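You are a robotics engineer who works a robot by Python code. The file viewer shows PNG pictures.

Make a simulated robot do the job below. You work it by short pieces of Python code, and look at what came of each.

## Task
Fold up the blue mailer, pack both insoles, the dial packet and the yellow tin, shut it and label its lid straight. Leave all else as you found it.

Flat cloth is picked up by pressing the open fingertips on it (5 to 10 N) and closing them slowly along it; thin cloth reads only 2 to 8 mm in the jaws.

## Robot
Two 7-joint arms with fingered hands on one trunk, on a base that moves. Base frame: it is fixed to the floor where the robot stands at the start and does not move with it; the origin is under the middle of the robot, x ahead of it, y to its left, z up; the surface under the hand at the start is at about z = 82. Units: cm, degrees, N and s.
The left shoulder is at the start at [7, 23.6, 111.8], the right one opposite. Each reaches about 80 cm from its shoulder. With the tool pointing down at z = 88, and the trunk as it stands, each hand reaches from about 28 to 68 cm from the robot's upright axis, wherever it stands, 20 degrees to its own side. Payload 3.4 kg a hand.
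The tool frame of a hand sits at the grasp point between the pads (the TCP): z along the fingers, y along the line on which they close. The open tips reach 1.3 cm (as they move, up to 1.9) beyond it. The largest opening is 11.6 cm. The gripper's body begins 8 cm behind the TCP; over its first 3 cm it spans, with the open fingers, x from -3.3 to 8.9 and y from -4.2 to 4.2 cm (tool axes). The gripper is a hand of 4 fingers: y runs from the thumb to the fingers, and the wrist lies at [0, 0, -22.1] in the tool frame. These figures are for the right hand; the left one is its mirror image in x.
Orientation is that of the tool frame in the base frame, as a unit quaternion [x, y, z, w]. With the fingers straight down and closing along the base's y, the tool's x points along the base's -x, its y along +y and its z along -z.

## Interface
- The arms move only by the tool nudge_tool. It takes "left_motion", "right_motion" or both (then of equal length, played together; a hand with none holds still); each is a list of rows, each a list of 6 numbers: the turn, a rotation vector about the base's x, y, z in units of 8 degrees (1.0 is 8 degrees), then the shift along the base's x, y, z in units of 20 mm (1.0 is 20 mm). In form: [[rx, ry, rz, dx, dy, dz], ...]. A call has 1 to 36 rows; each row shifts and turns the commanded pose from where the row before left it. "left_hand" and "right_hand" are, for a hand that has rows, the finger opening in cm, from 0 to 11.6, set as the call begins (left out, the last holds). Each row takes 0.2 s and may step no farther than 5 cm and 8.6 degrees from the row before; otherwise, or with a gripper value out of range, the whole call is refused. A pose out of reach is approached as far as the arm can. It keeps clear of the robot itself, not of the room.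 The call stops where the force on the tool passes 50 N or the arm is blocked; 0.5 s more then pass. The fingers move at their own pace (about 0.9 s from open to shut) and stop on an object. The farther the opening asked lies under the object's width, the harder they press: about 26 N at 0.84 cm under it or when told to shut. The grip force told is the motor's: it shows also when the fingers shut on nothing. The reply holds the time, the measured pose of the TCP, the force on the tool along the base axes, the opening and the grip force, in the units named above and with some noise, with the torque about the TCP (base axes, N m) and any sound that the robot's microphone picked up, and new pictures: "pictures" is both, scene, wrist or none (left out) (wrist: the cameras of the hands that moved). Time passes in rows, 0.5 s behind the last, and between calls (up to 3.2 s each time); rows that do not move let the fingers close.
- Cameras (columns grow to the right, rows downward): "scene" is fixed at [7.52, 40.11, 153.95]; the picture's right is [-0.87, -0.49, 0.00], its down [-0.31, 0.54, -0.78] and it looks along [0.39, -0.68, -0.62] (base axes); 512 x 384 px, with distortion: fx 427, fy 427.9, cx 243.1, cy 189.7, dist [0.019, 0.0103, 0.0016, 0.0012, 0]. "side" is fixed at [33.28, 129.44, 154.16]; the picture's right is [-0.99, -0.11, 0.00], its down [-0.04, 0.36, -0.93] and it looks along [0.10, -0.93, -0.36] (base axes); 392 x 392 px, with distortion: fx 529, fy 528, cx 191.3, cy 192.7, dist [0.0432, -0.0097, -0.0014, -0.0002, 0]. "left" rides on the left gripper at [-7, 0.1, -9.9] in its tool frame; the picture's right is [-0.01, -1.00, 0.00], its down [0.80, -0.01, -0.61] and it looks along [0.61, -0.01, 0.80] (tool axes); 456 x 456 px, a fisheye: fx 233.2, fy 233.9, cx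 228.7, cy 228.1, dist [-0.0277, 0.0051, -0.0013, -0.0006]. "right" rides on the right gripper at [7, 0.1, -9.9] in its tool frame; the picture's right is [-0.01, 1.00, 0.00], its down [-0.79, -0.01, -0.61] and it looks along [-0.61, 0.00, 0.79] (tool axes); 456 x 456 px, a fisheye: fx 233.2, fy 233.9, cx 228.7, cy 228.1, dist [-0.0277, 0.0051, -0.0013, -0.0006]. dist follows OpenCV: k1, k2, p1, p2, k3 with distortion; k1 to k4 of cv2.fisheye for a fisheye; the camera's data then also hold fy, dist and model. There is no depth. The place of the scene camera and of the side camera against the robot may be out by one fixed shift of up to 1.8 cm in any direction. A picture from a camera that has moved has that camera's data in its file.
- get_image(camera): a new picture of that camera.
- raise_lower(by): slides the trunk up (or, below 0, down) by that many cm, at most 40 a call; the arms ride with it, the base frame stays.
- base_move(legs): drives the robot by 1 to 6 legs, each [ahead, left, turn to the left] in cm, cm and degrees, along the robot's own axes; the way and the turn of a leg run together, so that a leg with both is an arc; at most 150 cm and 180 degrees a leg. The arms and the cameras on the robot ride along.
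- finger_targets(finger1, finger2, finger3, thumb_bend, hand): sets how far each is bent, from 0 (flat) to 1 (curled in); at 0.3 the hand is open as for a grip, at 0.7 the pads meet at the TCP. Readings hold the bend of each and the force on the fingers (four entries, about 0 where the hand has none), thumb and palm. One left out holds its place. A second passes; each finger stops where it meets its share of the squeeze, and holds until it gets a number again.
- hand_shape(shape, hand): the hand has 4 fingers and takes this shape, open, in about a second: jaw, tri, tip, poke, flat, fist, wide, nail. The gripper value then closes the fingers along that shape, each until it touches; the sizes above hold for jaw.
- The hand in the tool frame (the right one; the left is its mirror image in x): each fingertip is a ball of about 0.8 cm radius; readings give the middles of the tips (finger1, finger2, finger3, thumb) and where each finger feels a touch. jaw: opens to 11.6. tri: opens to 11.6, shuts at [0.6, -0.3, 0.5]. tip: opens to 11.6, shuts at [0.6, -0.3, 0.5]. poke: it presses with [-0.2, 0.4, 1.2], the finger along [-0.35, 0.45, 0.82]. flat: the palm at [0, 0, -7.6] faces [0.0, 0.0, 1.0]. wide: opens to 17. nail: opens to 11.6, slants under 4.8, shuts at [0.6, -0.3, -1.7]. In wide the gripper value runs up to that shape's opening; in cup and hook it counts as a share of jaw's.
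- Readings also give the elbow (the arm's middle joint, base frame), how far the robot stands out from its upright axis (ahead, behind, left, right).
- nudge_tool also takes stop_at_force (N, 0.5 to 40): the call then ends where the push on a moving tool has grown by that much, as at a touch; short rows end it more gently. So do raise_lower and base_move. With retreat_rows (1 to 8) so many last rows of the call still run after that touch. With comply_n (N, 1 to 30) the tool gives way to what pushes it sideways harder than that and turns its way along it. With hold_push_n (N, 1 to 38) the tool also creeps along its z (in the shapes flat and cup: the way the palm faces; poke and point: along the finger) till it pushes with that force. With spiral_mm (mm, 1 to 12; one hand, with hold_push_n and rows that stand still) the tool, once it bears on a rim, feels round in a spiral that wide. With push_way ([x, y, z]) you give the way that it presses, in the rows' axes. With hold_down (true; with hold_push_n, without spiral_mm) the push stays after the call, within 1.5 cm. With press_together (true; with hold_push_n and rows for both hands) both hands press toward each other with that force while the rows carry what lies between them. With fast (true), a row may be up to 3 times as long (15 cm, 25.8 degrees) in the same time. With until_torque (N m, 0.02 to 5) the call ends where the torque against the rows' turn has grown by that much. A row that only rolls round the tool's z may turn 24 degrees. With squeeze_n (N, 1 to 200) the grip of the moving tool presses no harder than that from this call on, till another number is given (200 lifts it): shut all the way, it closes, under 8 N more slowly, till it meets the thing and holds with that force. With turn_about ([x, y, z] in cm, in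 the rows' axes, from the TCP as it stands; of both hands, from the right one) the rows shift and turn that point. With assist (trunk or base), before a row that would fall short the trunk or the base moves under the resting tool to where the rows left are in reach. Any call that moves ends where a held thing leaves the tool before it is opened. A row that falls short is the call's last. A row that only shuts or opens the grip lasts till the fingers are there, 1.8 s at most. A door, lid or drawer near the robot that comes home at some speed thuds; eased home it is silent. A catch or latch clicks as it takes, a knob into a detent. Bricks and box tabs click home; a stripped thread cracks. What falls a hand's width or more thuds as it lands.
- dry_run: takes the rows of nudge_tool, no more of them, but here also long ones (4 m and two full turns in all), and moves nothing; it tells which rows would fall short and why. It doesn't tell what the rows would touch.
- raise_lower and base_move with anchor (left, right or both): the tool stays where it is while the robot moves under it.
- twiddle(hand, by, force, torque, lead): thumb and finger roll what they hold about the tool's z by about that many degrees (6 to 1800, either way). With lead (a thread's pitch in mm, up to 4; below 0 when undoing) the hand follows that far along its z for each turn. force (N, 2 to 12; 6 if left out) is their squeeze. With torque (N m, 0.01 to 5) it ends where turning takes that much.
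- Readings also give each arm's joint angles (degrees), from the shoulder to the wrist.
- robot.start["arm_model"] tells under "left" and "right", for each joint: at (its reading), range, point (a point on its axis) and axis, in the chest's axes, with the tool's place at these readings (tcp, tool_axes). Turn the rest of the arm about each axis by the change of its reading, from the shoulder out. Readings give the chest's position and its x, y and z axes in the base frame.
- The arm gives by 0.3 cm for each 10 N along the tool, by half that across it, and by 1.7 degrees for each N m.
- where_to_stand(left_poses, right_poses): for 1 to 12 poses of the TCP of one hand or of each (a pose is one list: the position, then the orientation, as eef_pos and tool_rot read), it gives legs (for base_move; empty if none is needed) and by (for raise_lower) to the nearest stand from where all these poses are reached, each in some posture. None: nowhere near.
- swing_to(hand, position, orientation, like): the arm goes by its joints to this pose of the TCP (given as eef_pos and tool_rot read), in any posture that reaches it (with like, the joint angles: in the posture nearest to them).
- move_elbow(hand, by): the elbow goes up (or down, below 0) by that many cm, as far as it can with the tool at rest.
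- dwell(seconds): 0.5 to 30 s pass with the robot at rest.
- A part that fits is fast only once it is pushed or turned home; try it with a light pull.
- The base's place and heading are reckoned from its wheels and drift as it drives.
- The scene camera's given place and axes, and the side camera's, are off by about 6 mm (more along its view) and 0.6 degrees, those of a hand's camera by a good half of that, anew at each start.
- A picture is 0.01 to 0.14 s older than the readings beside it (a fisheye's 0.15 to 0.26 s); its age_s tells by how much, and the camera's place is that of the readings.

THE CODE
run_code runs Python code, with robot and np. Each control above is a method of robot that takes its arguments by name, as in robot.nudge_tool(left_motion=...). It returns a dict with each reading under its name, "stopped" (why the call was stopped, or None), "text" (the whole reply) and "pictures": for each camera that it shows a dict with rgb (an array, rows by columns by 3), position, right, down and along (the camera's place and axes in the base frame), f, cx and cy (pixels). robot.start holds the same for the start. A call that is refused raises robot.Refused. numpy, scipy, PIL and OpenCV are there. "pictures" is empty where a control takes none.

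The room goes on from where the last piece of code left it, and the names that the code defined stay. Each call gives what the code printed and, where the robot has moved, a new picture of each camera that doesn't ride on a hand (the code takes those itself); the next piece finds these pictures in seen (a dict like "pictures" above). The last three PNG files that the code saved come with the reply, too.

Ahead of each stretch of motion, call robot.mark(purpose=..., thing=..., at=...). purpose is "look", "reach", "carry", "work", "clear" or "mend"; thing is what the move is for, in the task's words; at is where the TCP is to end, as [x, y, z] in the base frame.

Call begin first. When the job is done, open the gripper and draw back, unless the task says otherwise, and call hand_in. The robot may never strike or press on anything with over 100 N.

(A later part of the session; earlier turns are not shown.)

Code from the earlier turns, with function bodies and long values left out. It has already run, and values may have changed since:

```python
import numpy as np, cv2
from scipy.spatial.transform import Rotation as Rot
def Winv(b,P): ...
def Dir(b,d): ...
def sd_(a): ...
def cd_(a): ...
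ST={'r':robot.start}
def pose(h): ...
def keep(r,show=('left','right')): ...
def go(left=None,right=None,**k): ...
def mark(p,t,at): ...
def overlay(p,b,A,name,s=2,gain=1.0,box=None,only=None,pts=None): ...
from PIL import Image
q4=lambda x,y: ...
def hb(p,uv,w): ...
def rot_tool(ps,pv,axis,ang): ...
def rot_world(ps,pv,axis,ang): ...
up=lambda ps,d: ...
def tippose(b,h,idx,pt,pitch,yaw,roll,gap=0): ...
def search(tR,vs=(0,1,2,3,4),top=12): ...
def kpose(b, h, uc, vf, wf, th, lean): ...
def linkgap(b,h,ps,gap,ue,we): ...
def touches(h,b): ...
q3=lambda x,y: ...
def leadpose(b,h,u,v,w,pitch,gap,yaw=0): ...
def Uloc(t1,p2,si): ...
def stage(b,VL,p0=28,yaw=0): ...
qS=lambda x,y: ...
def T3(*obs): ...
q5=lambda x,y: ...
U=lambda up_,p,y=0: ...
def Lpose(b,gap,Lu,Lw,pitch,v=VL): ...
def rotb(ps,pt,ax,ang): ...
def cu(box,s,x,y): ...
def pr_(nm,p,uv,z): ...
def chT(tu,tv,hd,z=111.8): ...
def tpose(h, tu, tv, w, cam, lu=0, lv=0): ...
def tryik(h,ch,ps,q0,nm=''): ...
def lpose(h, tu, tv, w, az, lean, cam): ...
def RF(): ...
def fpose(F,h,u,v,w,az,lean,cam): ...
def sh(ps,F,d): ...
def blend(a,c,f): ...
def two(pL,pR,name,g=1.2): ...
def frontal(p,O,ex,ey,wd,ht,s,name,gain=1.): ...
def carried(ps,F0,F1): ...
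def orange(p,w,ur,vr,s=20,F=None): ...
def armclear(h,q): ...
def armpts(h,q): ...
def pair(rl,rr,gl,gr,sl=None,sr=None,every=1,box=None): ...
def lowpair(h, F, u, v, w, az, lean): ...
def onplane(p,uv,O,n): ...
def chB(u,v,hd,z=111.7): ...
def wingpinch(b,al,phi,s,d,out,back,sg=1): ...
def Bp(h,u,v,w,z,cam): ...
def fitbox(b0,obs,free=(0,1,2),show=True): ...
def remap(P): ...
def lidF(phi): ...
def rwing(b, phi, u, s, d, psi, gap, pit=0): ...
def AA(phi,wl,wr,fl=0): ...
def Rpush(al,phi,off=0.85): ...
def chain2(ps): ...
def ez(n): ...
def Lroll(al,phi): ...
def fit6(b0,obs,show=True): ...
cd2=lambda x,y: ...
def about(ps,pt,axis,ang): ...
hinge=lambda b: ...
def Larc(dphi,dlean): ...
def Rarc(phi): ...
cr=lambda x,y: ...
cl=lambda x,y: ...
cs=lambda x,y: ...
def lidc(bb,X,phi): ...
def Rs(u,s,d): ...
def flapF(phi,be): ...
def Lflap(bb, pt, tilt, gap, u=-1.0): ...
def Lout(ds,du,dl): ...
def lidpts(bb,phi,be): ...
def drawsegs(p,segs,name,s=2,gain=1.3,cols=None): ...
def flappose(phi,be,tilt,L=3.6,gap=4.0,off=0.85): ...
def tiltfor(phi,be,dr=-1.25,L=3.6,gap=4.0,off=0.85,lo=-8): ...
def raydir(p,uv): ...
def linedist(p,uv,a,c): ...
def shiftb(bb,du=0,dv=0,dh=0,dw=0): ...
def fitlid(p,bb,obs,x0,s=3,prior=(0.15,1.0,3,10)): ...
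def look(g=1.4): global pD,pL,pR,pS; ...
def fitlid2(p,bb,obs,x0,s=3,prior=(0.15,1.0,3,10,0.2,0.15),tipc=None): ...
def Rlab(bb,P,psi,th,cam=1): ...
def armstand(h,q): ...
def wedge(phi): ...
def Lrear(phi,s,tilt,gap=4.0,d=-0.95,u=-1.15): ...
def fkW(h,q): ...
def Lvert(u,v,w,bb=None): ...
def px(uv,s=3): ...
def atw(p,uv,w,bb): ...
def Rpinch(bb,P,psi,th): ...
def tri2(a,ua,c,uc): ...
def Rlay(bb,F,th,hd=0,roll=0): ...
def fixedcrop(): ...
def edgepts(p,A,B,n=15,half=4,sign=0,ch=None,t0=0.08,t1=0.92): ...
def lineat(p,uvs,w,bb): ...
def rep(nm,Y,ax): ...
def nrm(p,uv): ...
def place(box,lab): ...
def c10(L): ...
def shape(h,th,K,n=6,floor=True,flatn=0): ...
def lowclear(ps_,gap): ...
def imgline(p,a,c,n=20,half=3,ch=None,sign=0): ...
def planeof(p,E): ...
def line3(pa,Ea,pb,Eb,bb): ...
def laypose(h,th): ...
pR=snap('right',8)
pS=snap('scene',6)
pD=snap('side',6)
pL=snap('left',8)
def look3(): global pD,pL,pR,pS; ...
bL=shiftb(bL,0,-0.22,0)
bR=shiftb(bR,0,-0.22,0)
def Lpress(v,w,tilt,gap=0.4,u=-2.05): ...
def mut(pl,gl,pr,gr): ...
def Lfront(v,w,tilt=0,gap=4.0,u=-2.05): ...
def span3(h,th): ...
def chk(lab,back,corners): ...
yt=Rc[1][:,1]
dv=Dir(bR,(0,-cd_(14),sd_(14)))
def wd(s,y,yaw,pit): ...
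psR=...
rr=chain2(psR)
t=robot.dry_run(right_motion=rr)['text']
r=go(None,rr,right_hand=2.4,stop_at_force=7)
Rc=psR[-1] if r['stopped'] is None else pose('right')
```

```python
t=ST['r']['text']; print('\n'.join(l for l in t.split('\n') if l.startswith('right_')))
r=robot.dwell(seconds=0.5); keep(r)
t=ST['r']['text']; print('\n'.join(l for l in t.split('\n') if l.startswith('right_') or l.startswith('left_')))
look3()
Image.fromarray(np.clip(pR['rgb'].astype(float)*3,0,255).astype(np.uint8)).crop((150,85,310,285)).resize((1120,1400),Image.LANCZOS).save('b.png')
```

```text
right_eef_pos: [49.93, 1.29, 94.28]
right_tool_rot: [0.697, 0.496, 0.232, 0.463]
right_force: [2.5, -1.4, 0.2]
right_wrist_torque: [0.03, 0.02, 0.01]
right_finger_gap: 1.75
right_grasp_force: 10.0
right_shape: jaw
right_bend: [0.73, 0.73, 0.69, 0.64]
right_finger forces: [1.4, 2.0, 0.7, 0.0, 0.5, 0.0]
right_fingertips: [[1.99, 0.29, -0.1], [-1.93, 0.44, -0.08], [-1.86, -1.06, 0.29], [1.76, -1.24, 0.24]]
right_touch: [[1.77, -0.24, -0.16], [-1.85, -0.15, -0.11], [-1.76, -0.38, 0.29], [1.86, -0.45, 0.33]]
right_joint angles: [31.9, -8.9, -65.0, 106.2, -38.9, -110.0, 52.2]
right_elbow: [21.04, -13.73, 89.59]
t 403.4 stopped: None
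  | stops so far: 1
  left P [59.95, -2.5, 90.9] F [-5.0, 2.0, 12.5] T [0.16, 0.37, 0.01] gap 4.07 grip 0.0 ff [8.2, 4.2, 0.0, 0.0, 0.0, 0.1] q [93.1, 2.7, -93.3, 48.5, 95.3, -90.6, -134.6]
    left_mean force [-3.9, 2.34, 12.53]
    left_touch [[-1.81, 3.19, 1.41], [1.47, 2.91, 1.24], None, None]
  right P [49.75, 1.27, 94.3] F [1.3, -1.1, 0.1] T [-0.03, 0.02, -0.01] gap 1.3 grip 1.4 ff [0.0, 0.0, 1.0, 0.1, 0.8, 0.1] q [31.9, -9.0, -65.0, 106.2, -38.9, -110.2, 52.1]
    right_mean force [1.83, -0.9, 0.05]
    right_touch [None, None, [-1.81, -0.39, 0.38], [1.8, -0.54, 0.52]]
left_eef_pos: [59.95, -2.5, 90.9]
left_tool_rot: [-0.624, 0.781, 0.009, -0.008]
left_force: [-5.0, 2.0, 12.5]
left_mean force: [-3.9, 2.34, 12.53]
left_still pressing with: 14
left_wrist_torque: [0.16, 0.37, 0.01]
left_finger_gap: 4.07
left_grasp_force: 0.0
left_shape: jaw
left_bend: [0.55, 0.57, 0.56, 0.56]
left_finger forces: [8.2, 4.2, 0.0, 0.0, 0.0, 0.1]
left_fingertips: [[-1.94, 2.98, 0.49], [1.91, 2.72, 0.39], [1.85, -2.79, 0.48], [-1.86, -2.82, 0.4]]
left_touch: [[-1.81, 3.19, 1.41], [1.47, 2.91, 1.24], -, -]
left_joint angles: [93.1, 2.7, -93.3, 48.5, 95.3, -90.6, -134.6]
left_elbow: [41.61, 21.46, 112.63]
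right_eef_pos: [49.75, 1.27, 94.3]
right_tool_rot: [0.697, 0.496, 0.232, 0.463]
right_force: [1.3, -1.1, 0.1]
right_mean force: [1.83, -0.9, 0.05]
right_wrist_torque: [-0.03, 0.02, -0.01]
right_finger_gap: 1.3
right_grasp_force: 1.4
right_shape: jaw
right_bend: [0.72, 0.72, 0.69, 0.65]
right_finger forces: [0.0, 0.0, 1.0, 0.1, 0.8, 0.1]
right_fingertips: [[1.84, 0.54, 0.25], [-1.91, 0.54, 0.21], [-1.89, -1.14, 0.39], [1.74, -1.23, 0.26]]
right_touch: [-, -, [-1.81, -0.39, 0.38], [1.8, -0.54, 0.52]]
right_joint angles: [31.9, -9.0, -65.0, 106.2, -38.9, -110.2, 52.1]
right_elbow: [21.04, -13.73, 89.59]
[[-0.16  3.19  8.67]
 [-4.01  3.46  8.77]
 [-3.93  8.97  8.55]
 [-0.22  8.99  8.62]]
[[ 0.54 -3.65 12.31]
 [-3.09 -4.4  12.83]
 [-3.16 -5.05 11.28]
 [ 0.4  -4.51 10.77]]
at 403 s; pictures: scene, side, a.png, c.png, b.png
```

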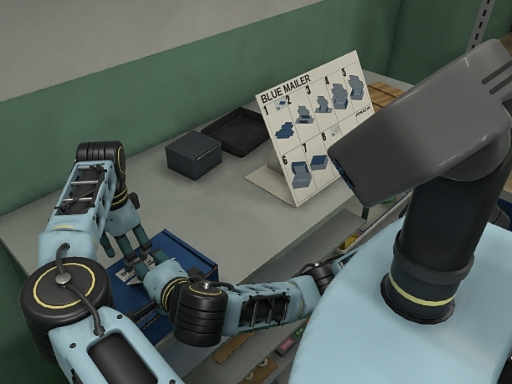

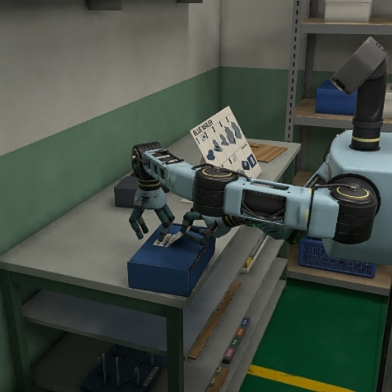

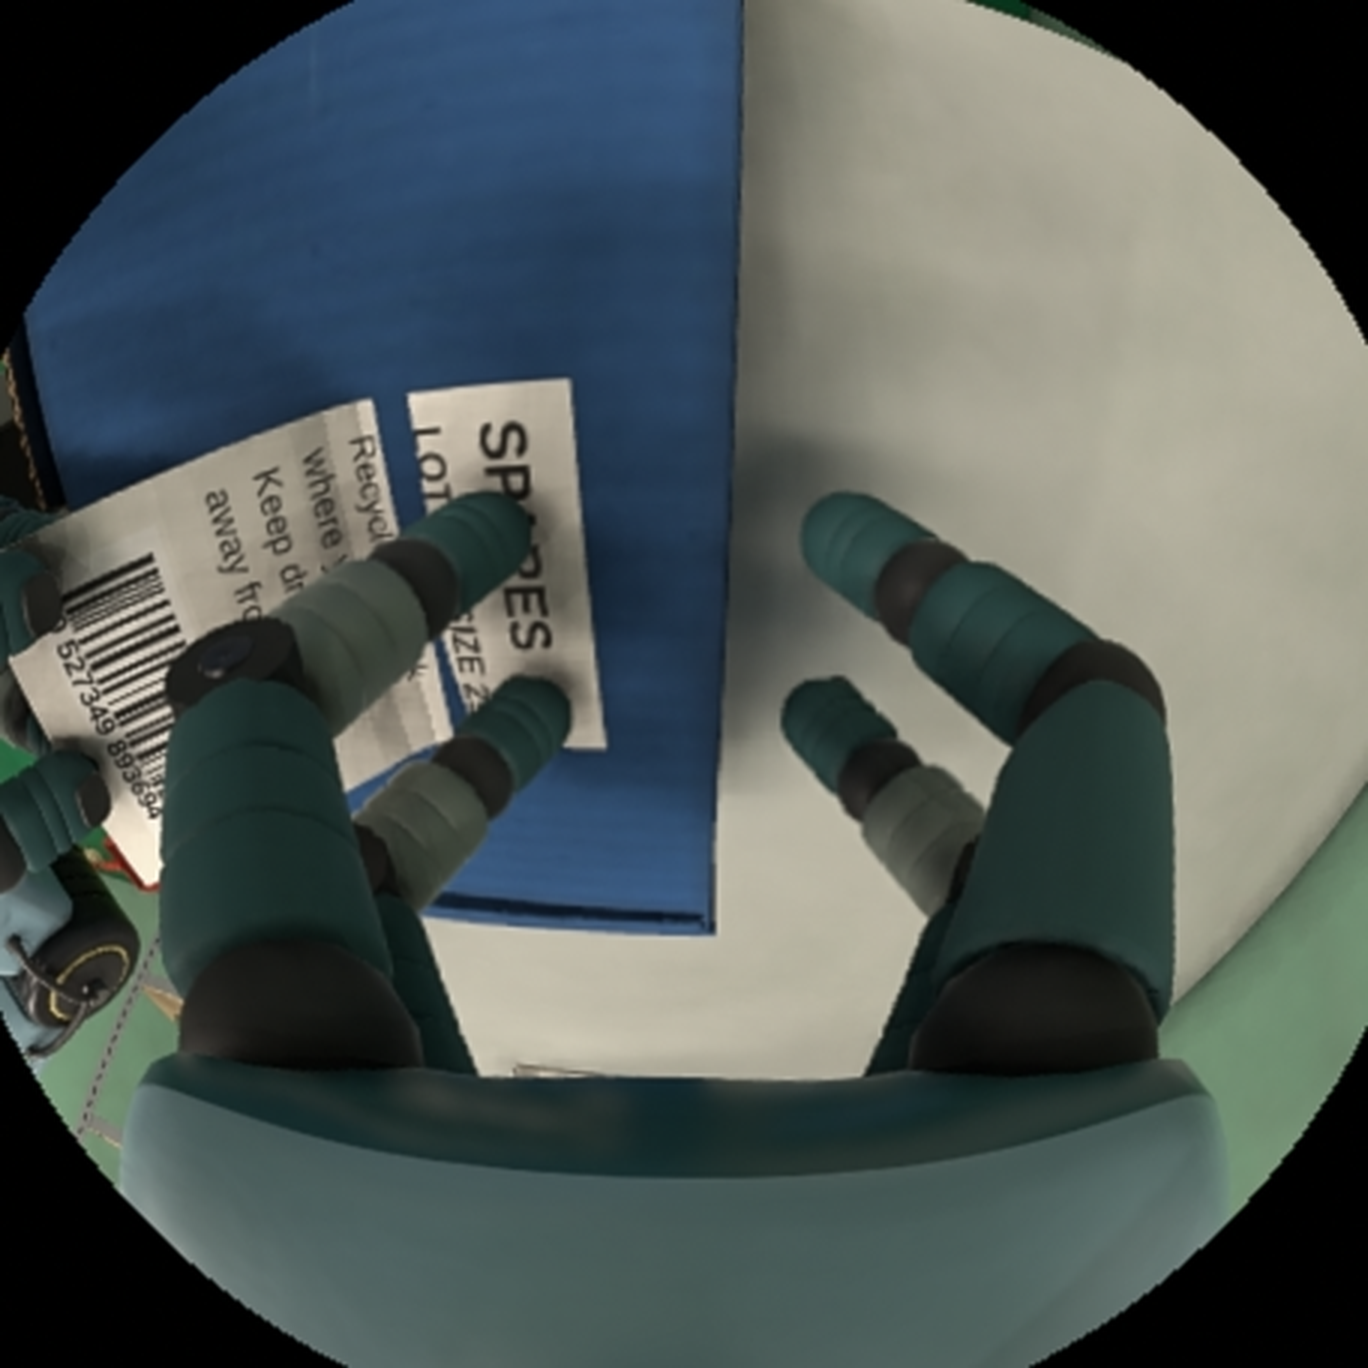

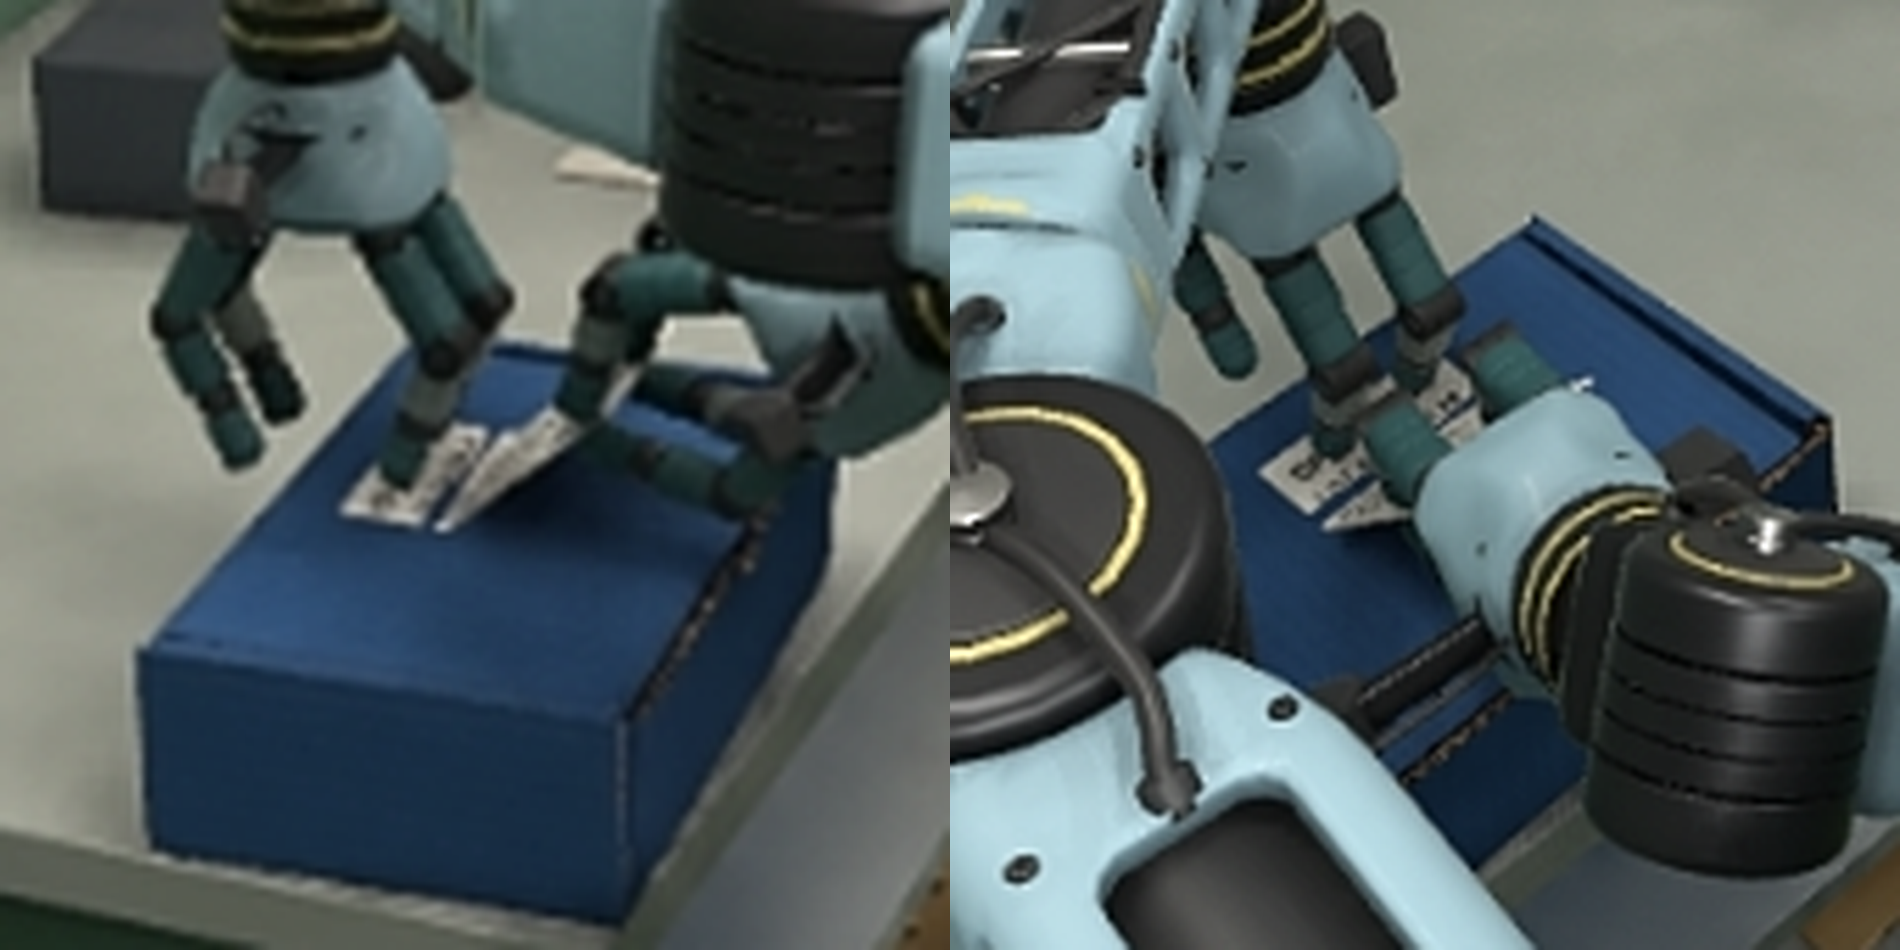

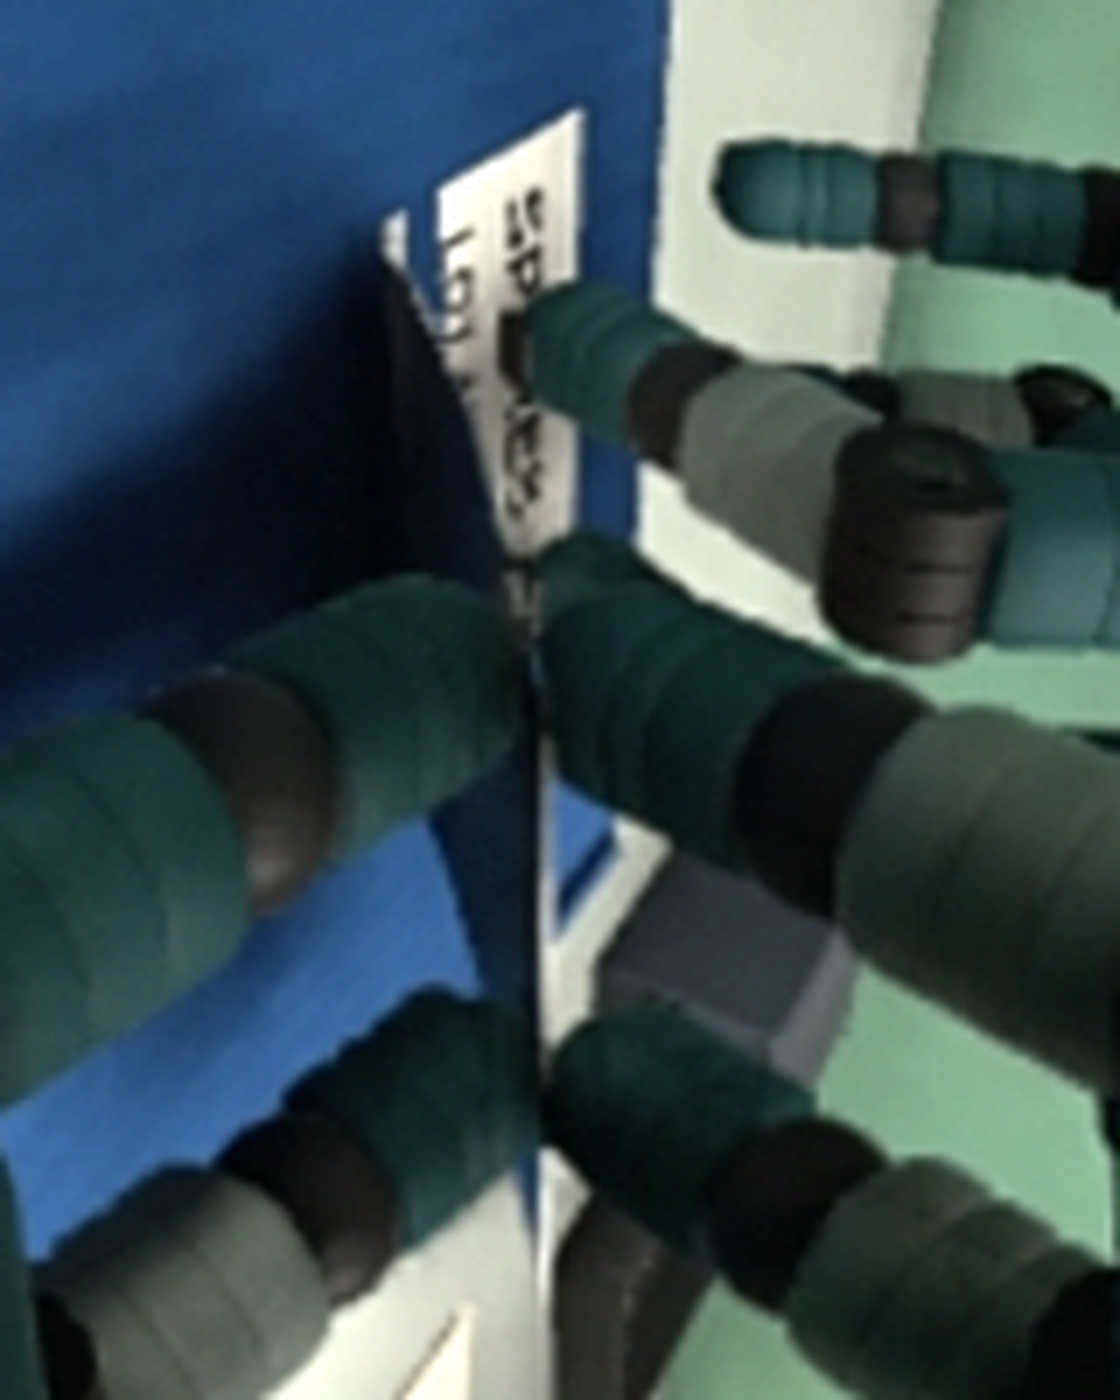

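```python
chk([((571,392),(589,570)),((589,570),(605,735))],[((743,20),(735,270)),((735,270),(726,550)),((726,550),(716,850))],[(569,379),(607,748),(408,394)])
print('lid R',atw(pL,px((600,908)),7.45,bL).round(2),'box BR corner',atw(pL,px((716,934)),7.45,bL).round(2))
overlay(pD,bL,AA(88,90,90,90),'a.png',7,1.4,(100,190,240,330))
overlay(pS,bL,AA(88,90,90,90),'b.png',5,1.4,(50,190,250,384))
```

```text
label far at0 4.38 slope -1.46 deg rms 0.008 range -5.3..1.8
back at0 6.92 slope -0.15 deg rms 0.011 range -9.0..8.0
[[2.02, 4.31, 7.55], [-5.64, 4.54, 7.55], [1.96, 1.57, 7.55]] angle -1.31 from back 2.50
lid R [-11.79   3.9    7.45] box BR corner [-12.97   7.15   7.45]
at 403 s; pictures: a.png, b.png
```

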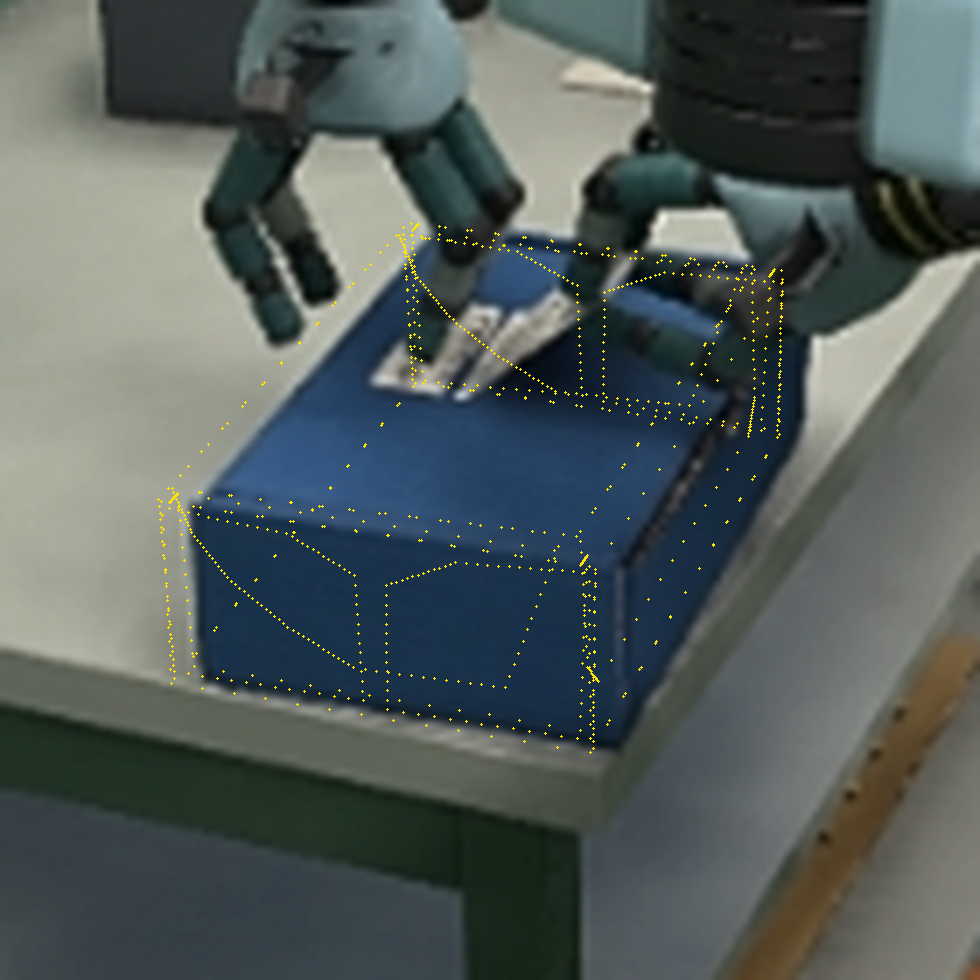

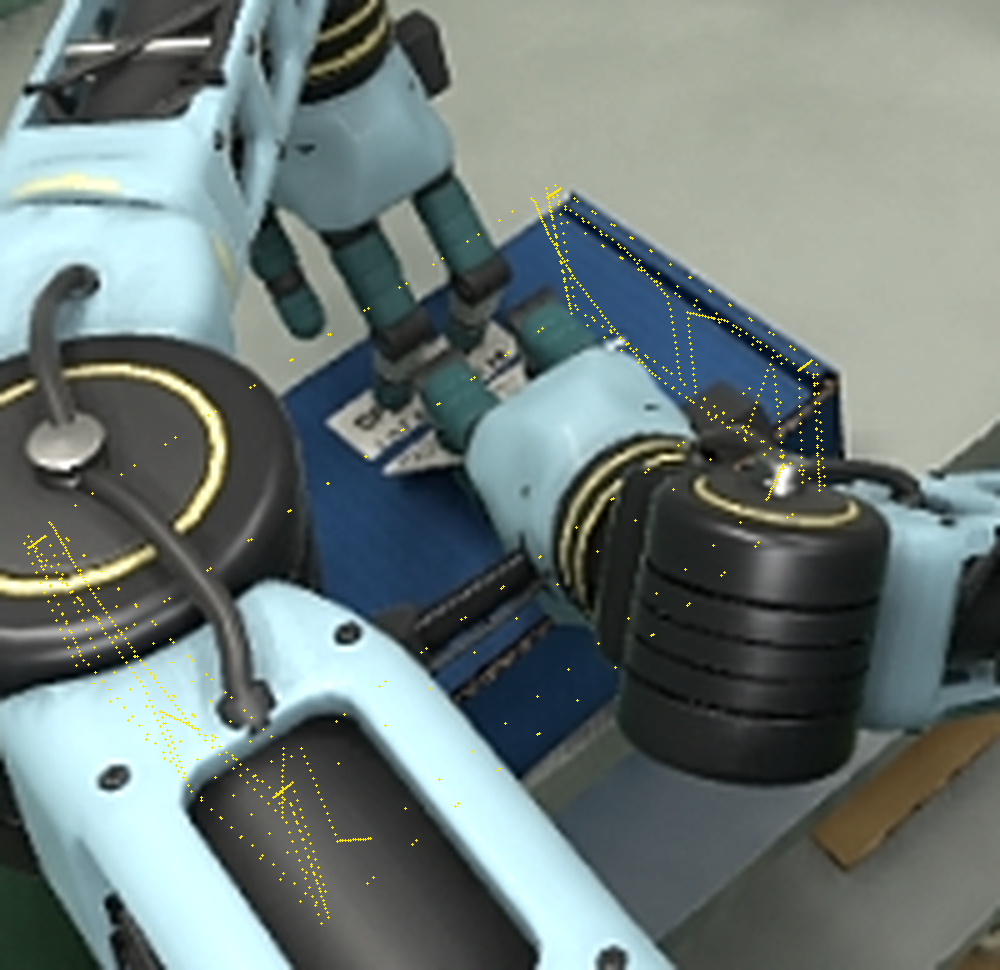

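```python
bL=shiftb(bL,0,-1.05,0.3); bR=shiftb(bR,0,-1.05,0.3)
Rm=pose('right'); print(mut(pose('left'),4,Rm,4.2))
mark('mend','label',Rm[0])
r=robot.finger_targets(hand='right',finger1=0.55,finger2=0.55); keep(r)
t=ST['r']['text']; print('\n'.join(l for l in t.split('\n') if l.startswith('right_') or l.startswith('left_still')))
look3()
```

```text
(np.float64(2.4), 'tip', 'prox')
t 405.7 stopped: None
  | stops so far: 1
  left P [59.93, -2.43, 90.78] F [-1.0, -0.4, 13.9] T [0.18, 0.36, 0.07] gap 4.0 grip 0.0 ff [8.5, 5.5, 0.0, 0.1, 0.0, 0.0] q [93.1, 2.8, -93.2, 48.4, 95.3, -90.5, -134.6]
    left_mean force [-3.01, 1.19, 14.33]
    left_touch [[-1.83, 2.87, 1.3], [1.7, 2.98, 1.31], None, None]
  right P [49.82, 1.38, 94.44] F [-0.1, -0.9, 0.5] T [0.0, 0.0, 0.0] gap 1.56 grip 1.1 ff [0.1, 0.0, 0.8, 0.0, 0.8, 0.1] q [31.9, -9.0, -64.9, 106.2, -38.9, -110.1, 52.1]
    right_mean force [-0.03, 0.25, 0.16]
    right_touch [None, None, [-1.82, -0.46, 0.68], [1.79, -0.72, 0.68]]
left_still pressing with: 14
right_eef_pos: [49.82, 1.38, 94.44]
right_tool_rot: [0.697, 0.496, 0.232, 0.463]
right_force: [-0.1, -0.9, 0.5]
right_mean force: [-0.03, 0.25, 0.16]
right_wrist_torque: [0.0, 0.0, 0.0]
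right_finger_gap: 1.56
right_grasp_force: 1.1
right_shape: fingers
right_bend: [0.64, 0.64, 0.68, 0.66]
right_finger forces: [0.1, 0.0, 0.8, 0.0, 0.8, 0.1]
right_fingertips: [[1.95, 1.82, 0.42], [-1.91, 1.65, 0.47], [-1.95, -1.08, 0.38], [1.76, -1.26, 0.41]]
right_touch: [-, -, [-1.82, -0.46, 0.68], [1.79, -0.72, 0.68]]
right_joint angles: [31.9, -9.0, -64.9, 106.2, -38.9, -110.1, 52.1]
right_elbow: [21.04, -13.73, 89.59]
[[-0.15  4.56  8.56]
 [-3.96  4.33  8.55]
 [-3.91  9.97  8.44]
 [-0.2  10.    8.51]]
[[ 0.78 -1.76 13.47]
 [-2.99 -2.56 13.83]
 [-3.07 -3.96 11.48]
 [ 0.52 -3.3  10.81]]
at 406 s; pictures: scene, side, a.png, b.png, c.png
```

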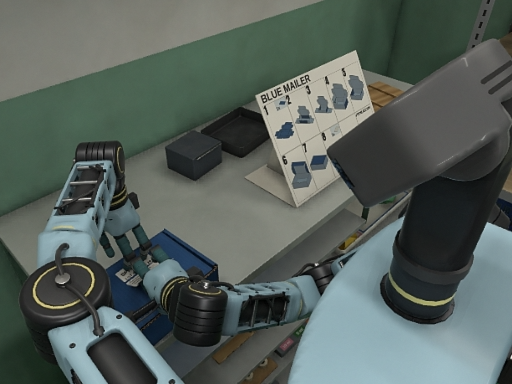

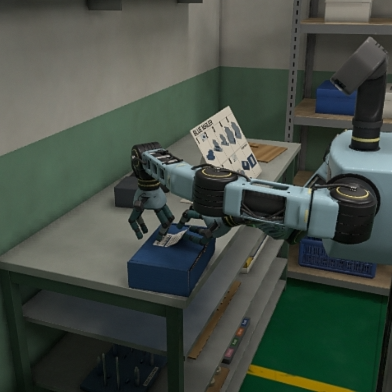

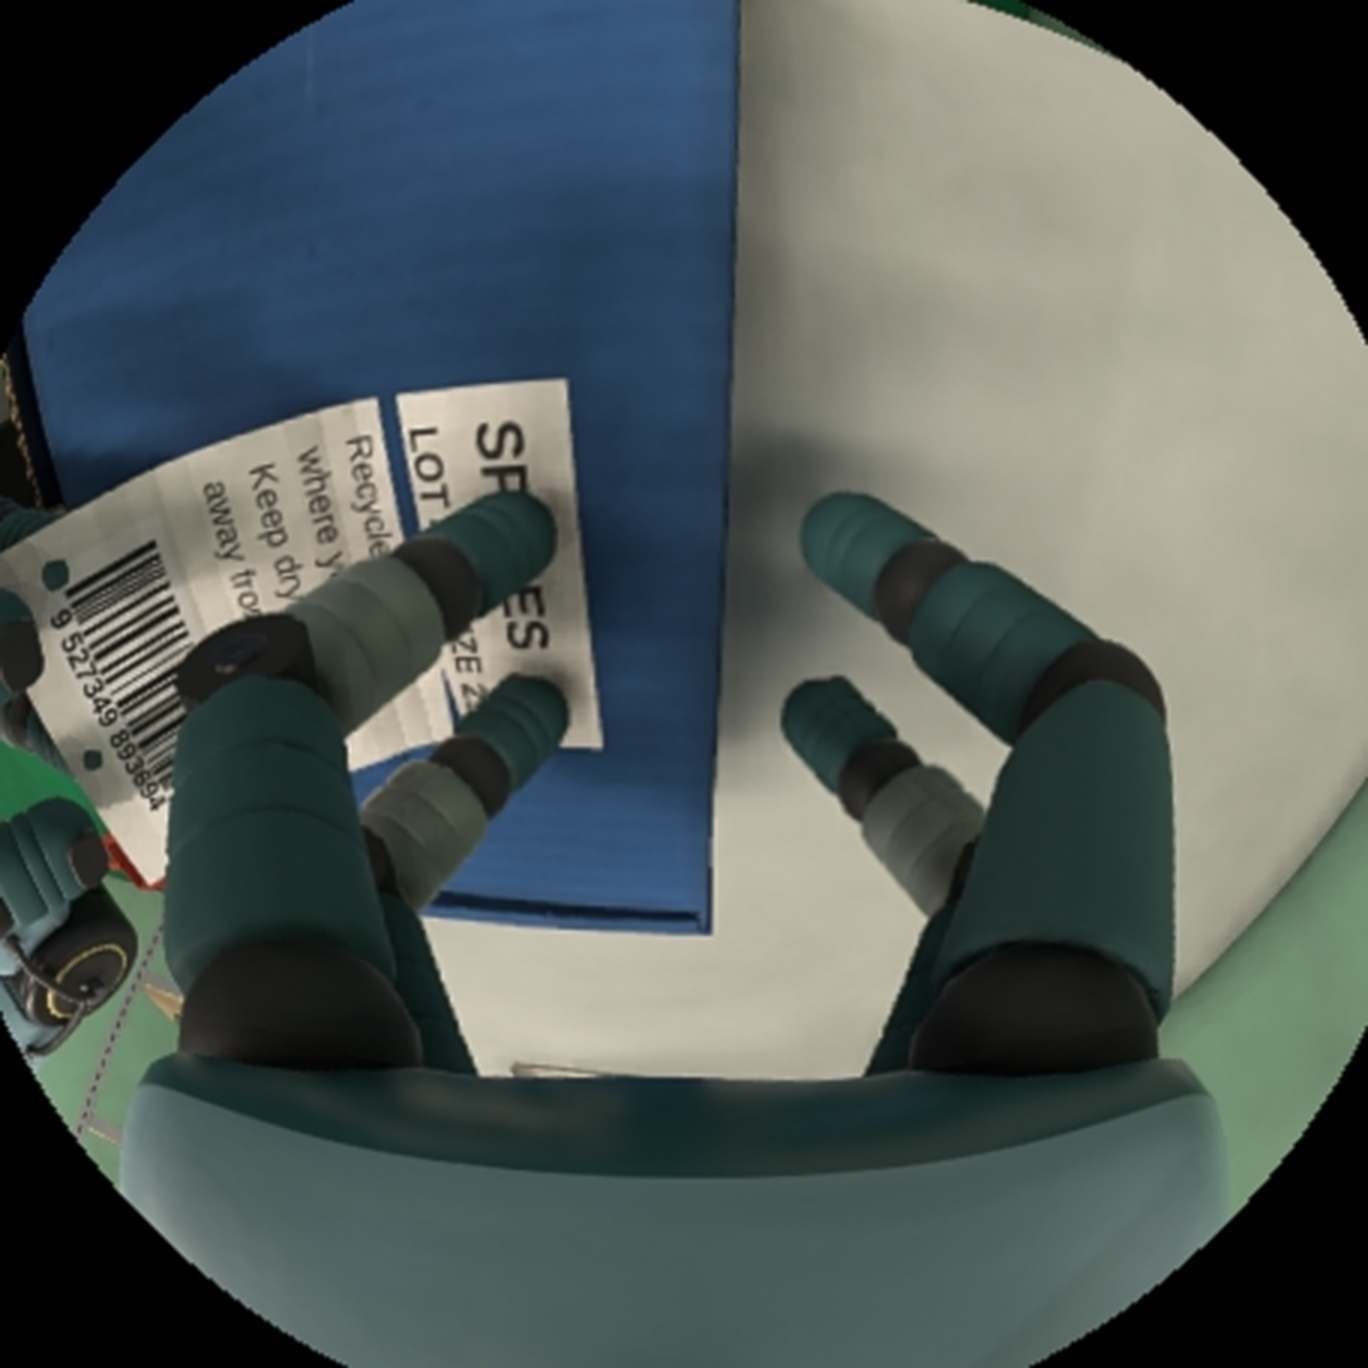

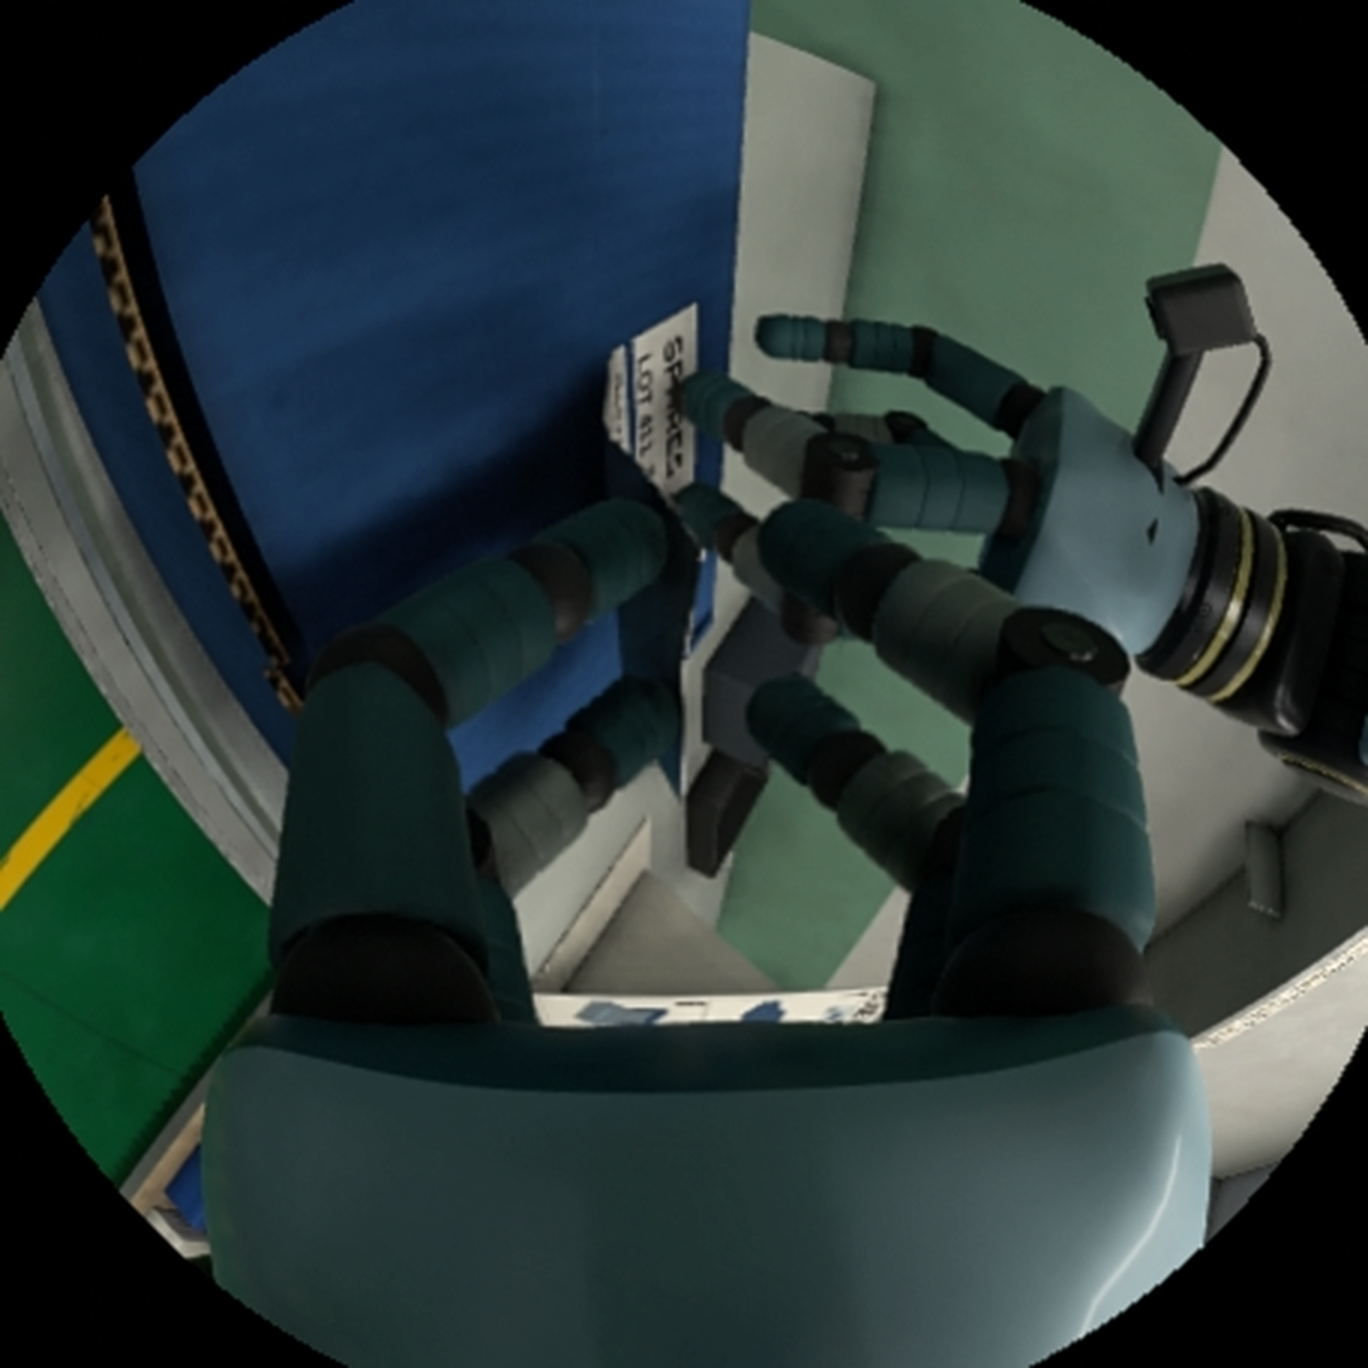

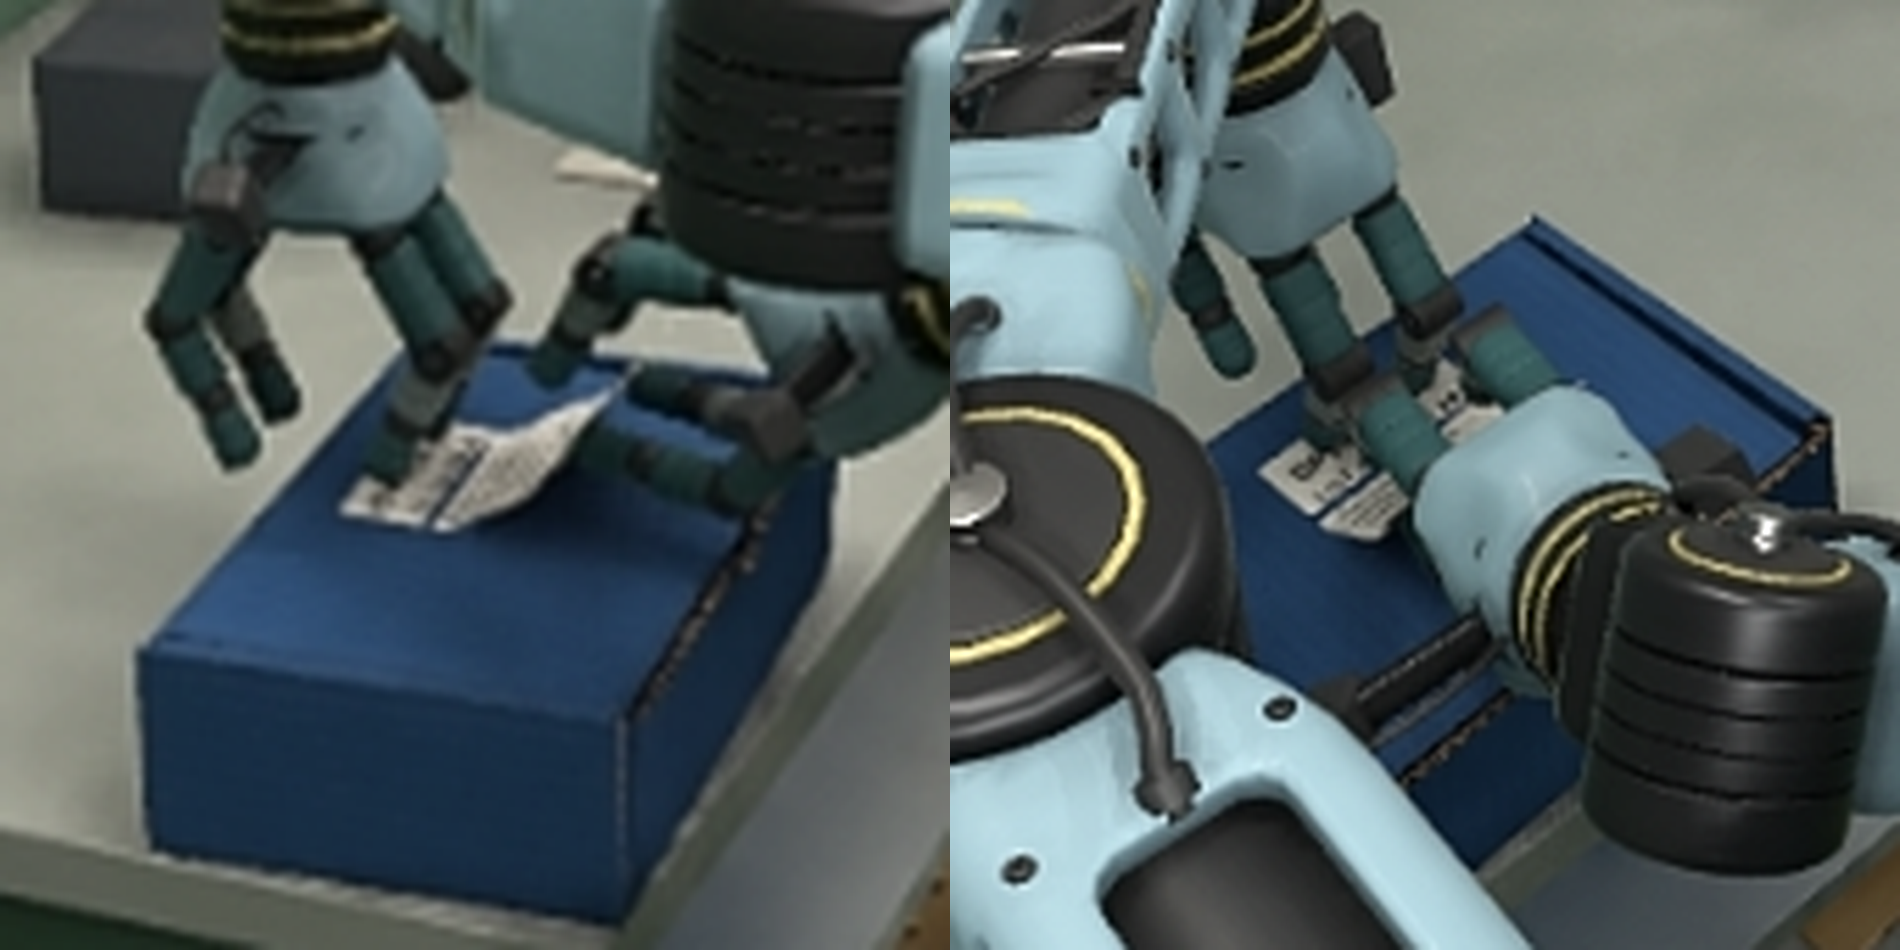

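```python
Rc=pose('right'); yt=Rc[1][:,1]; dv=Dir(bR,(0,-cd_(5),sd_(5)))
psR=[Rc]+[wd(*a) for a in ((0.4,0,1,-0.4),(1.0,0,2.8,-1.2),(1.6,0,4.8,-2),(2.2,0,6.8,-2.8),(2.8,0,8.8,-3.6),(3.2,0,10.3,-4.2),(3.4,0,11,-4.5))]
for ps_ in psR: print('%.2f %s'%lowclear(ps_,0.9),Winv(bR,ps_[0]).round(2))
rr=chain2(psR); t=robot.dry_run(right_motion=rr)['text']; print(t)
assert 'every row' in t
mark('clear','label',psR[-1][0])
r=go(None,rr,stop_at_force=4.5)
Rc=psR[-1] if r['stopped'] is None else pose('right')
t=ST['r']['text']; print('\n'.join(l for l in t.split('\n') if l.startswith('right_b') or l.startswith('right_fingert') or l.startswith('left_still')))
look3()
```

```text
1.41 prox [-1.06 -3.38 12.34]
1.41 prox [-1.06 -3.78 12.37]
1.45 prox [-1.06 -4.38 12.43]
1.64 prox [-1.06 -4.98 12.48]
1.86 dist [-1.06 -5.58 12.53]
2.03 dist [-1.06 -6.17 12.58]
2.17 dist [-1.06 -6.57 12.62]
2.22 dist [-1.06 -6.77 12.64]
every row is in reach
right fingertips at the last pose, as now bent (base frame): [[48.1, 3.9, 95.9], [47.2, 0.2, 96.3], [46.0, 0.2, 93.8], [46.8, 3.7, 93.1]]
t 407.0 stopped: stopped in row 3 (right hand): the force on the tool changed by as much as was asked; the commanded pose now lies on the row's line, as far along as the tool got
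  | right joints allow a turn about the tool's z of: [0.0, -230.0]
  | stops so far: 1
  | stopped in row 3 (right hand): the force on the tool changed by as much as was asked; the commanded pose now lies on the row's line, as far along as the tool got
  left P [59.96, -2.45, 90.81] F [0.5, 1.1, 13.4] T [0.1, 0.46, -0.03] gap 3.98 grip 0.2 ff [7.8, 7.0, 0.0, 0.0, 0.0, 0.1] q [93.3, 2.8, -93.2, 48.5, 95.3, -90.6, -134.6]
    left_touch [[-1.89, 2.85, 1.28], [1.84, 3.12, 1.43], None, None]
  right P [49.36, 1.52, 94.39] F [0.0, -1.3, -0.6] T [0.02, 0.01, -0.02] gap 2.06 grip 1.2 ff [0.0, 0.0, 0.4, 0.0, 0.5, 0.0] q [29.0, -8.4, -64.8, 108.9, -41.2, -107.9, 49.9]
    right_touch [None, None, [-1.79, -0.52, 0.55], [1.86, -0.53, 0.65]]
left_still pressing with: 14
right_bend: [0.61, 0.61, 0.67, 0.65]
right_fingertips: [[1.95, 2.23, 0.53], [-1.87, 2.06, 0.51], [-1.99, -1.22, 0.42], [1.9, -1.37, 0.39]]
[[-0.14  4.61  8.59]
 [-3.97  4.29  8.55]
 [-3.93 10.    8.47]
 [-0.22 10.04  8.54]]
[[ 0.86 -2.04 13.76]
 [-2.87 -2.76 14.12]
 [-3.1  -4.4  11.28]
 [ 0.7  -3.85 10.65]]
at 407 s; pictures: scene, side, a.png, b.png, c.png
```

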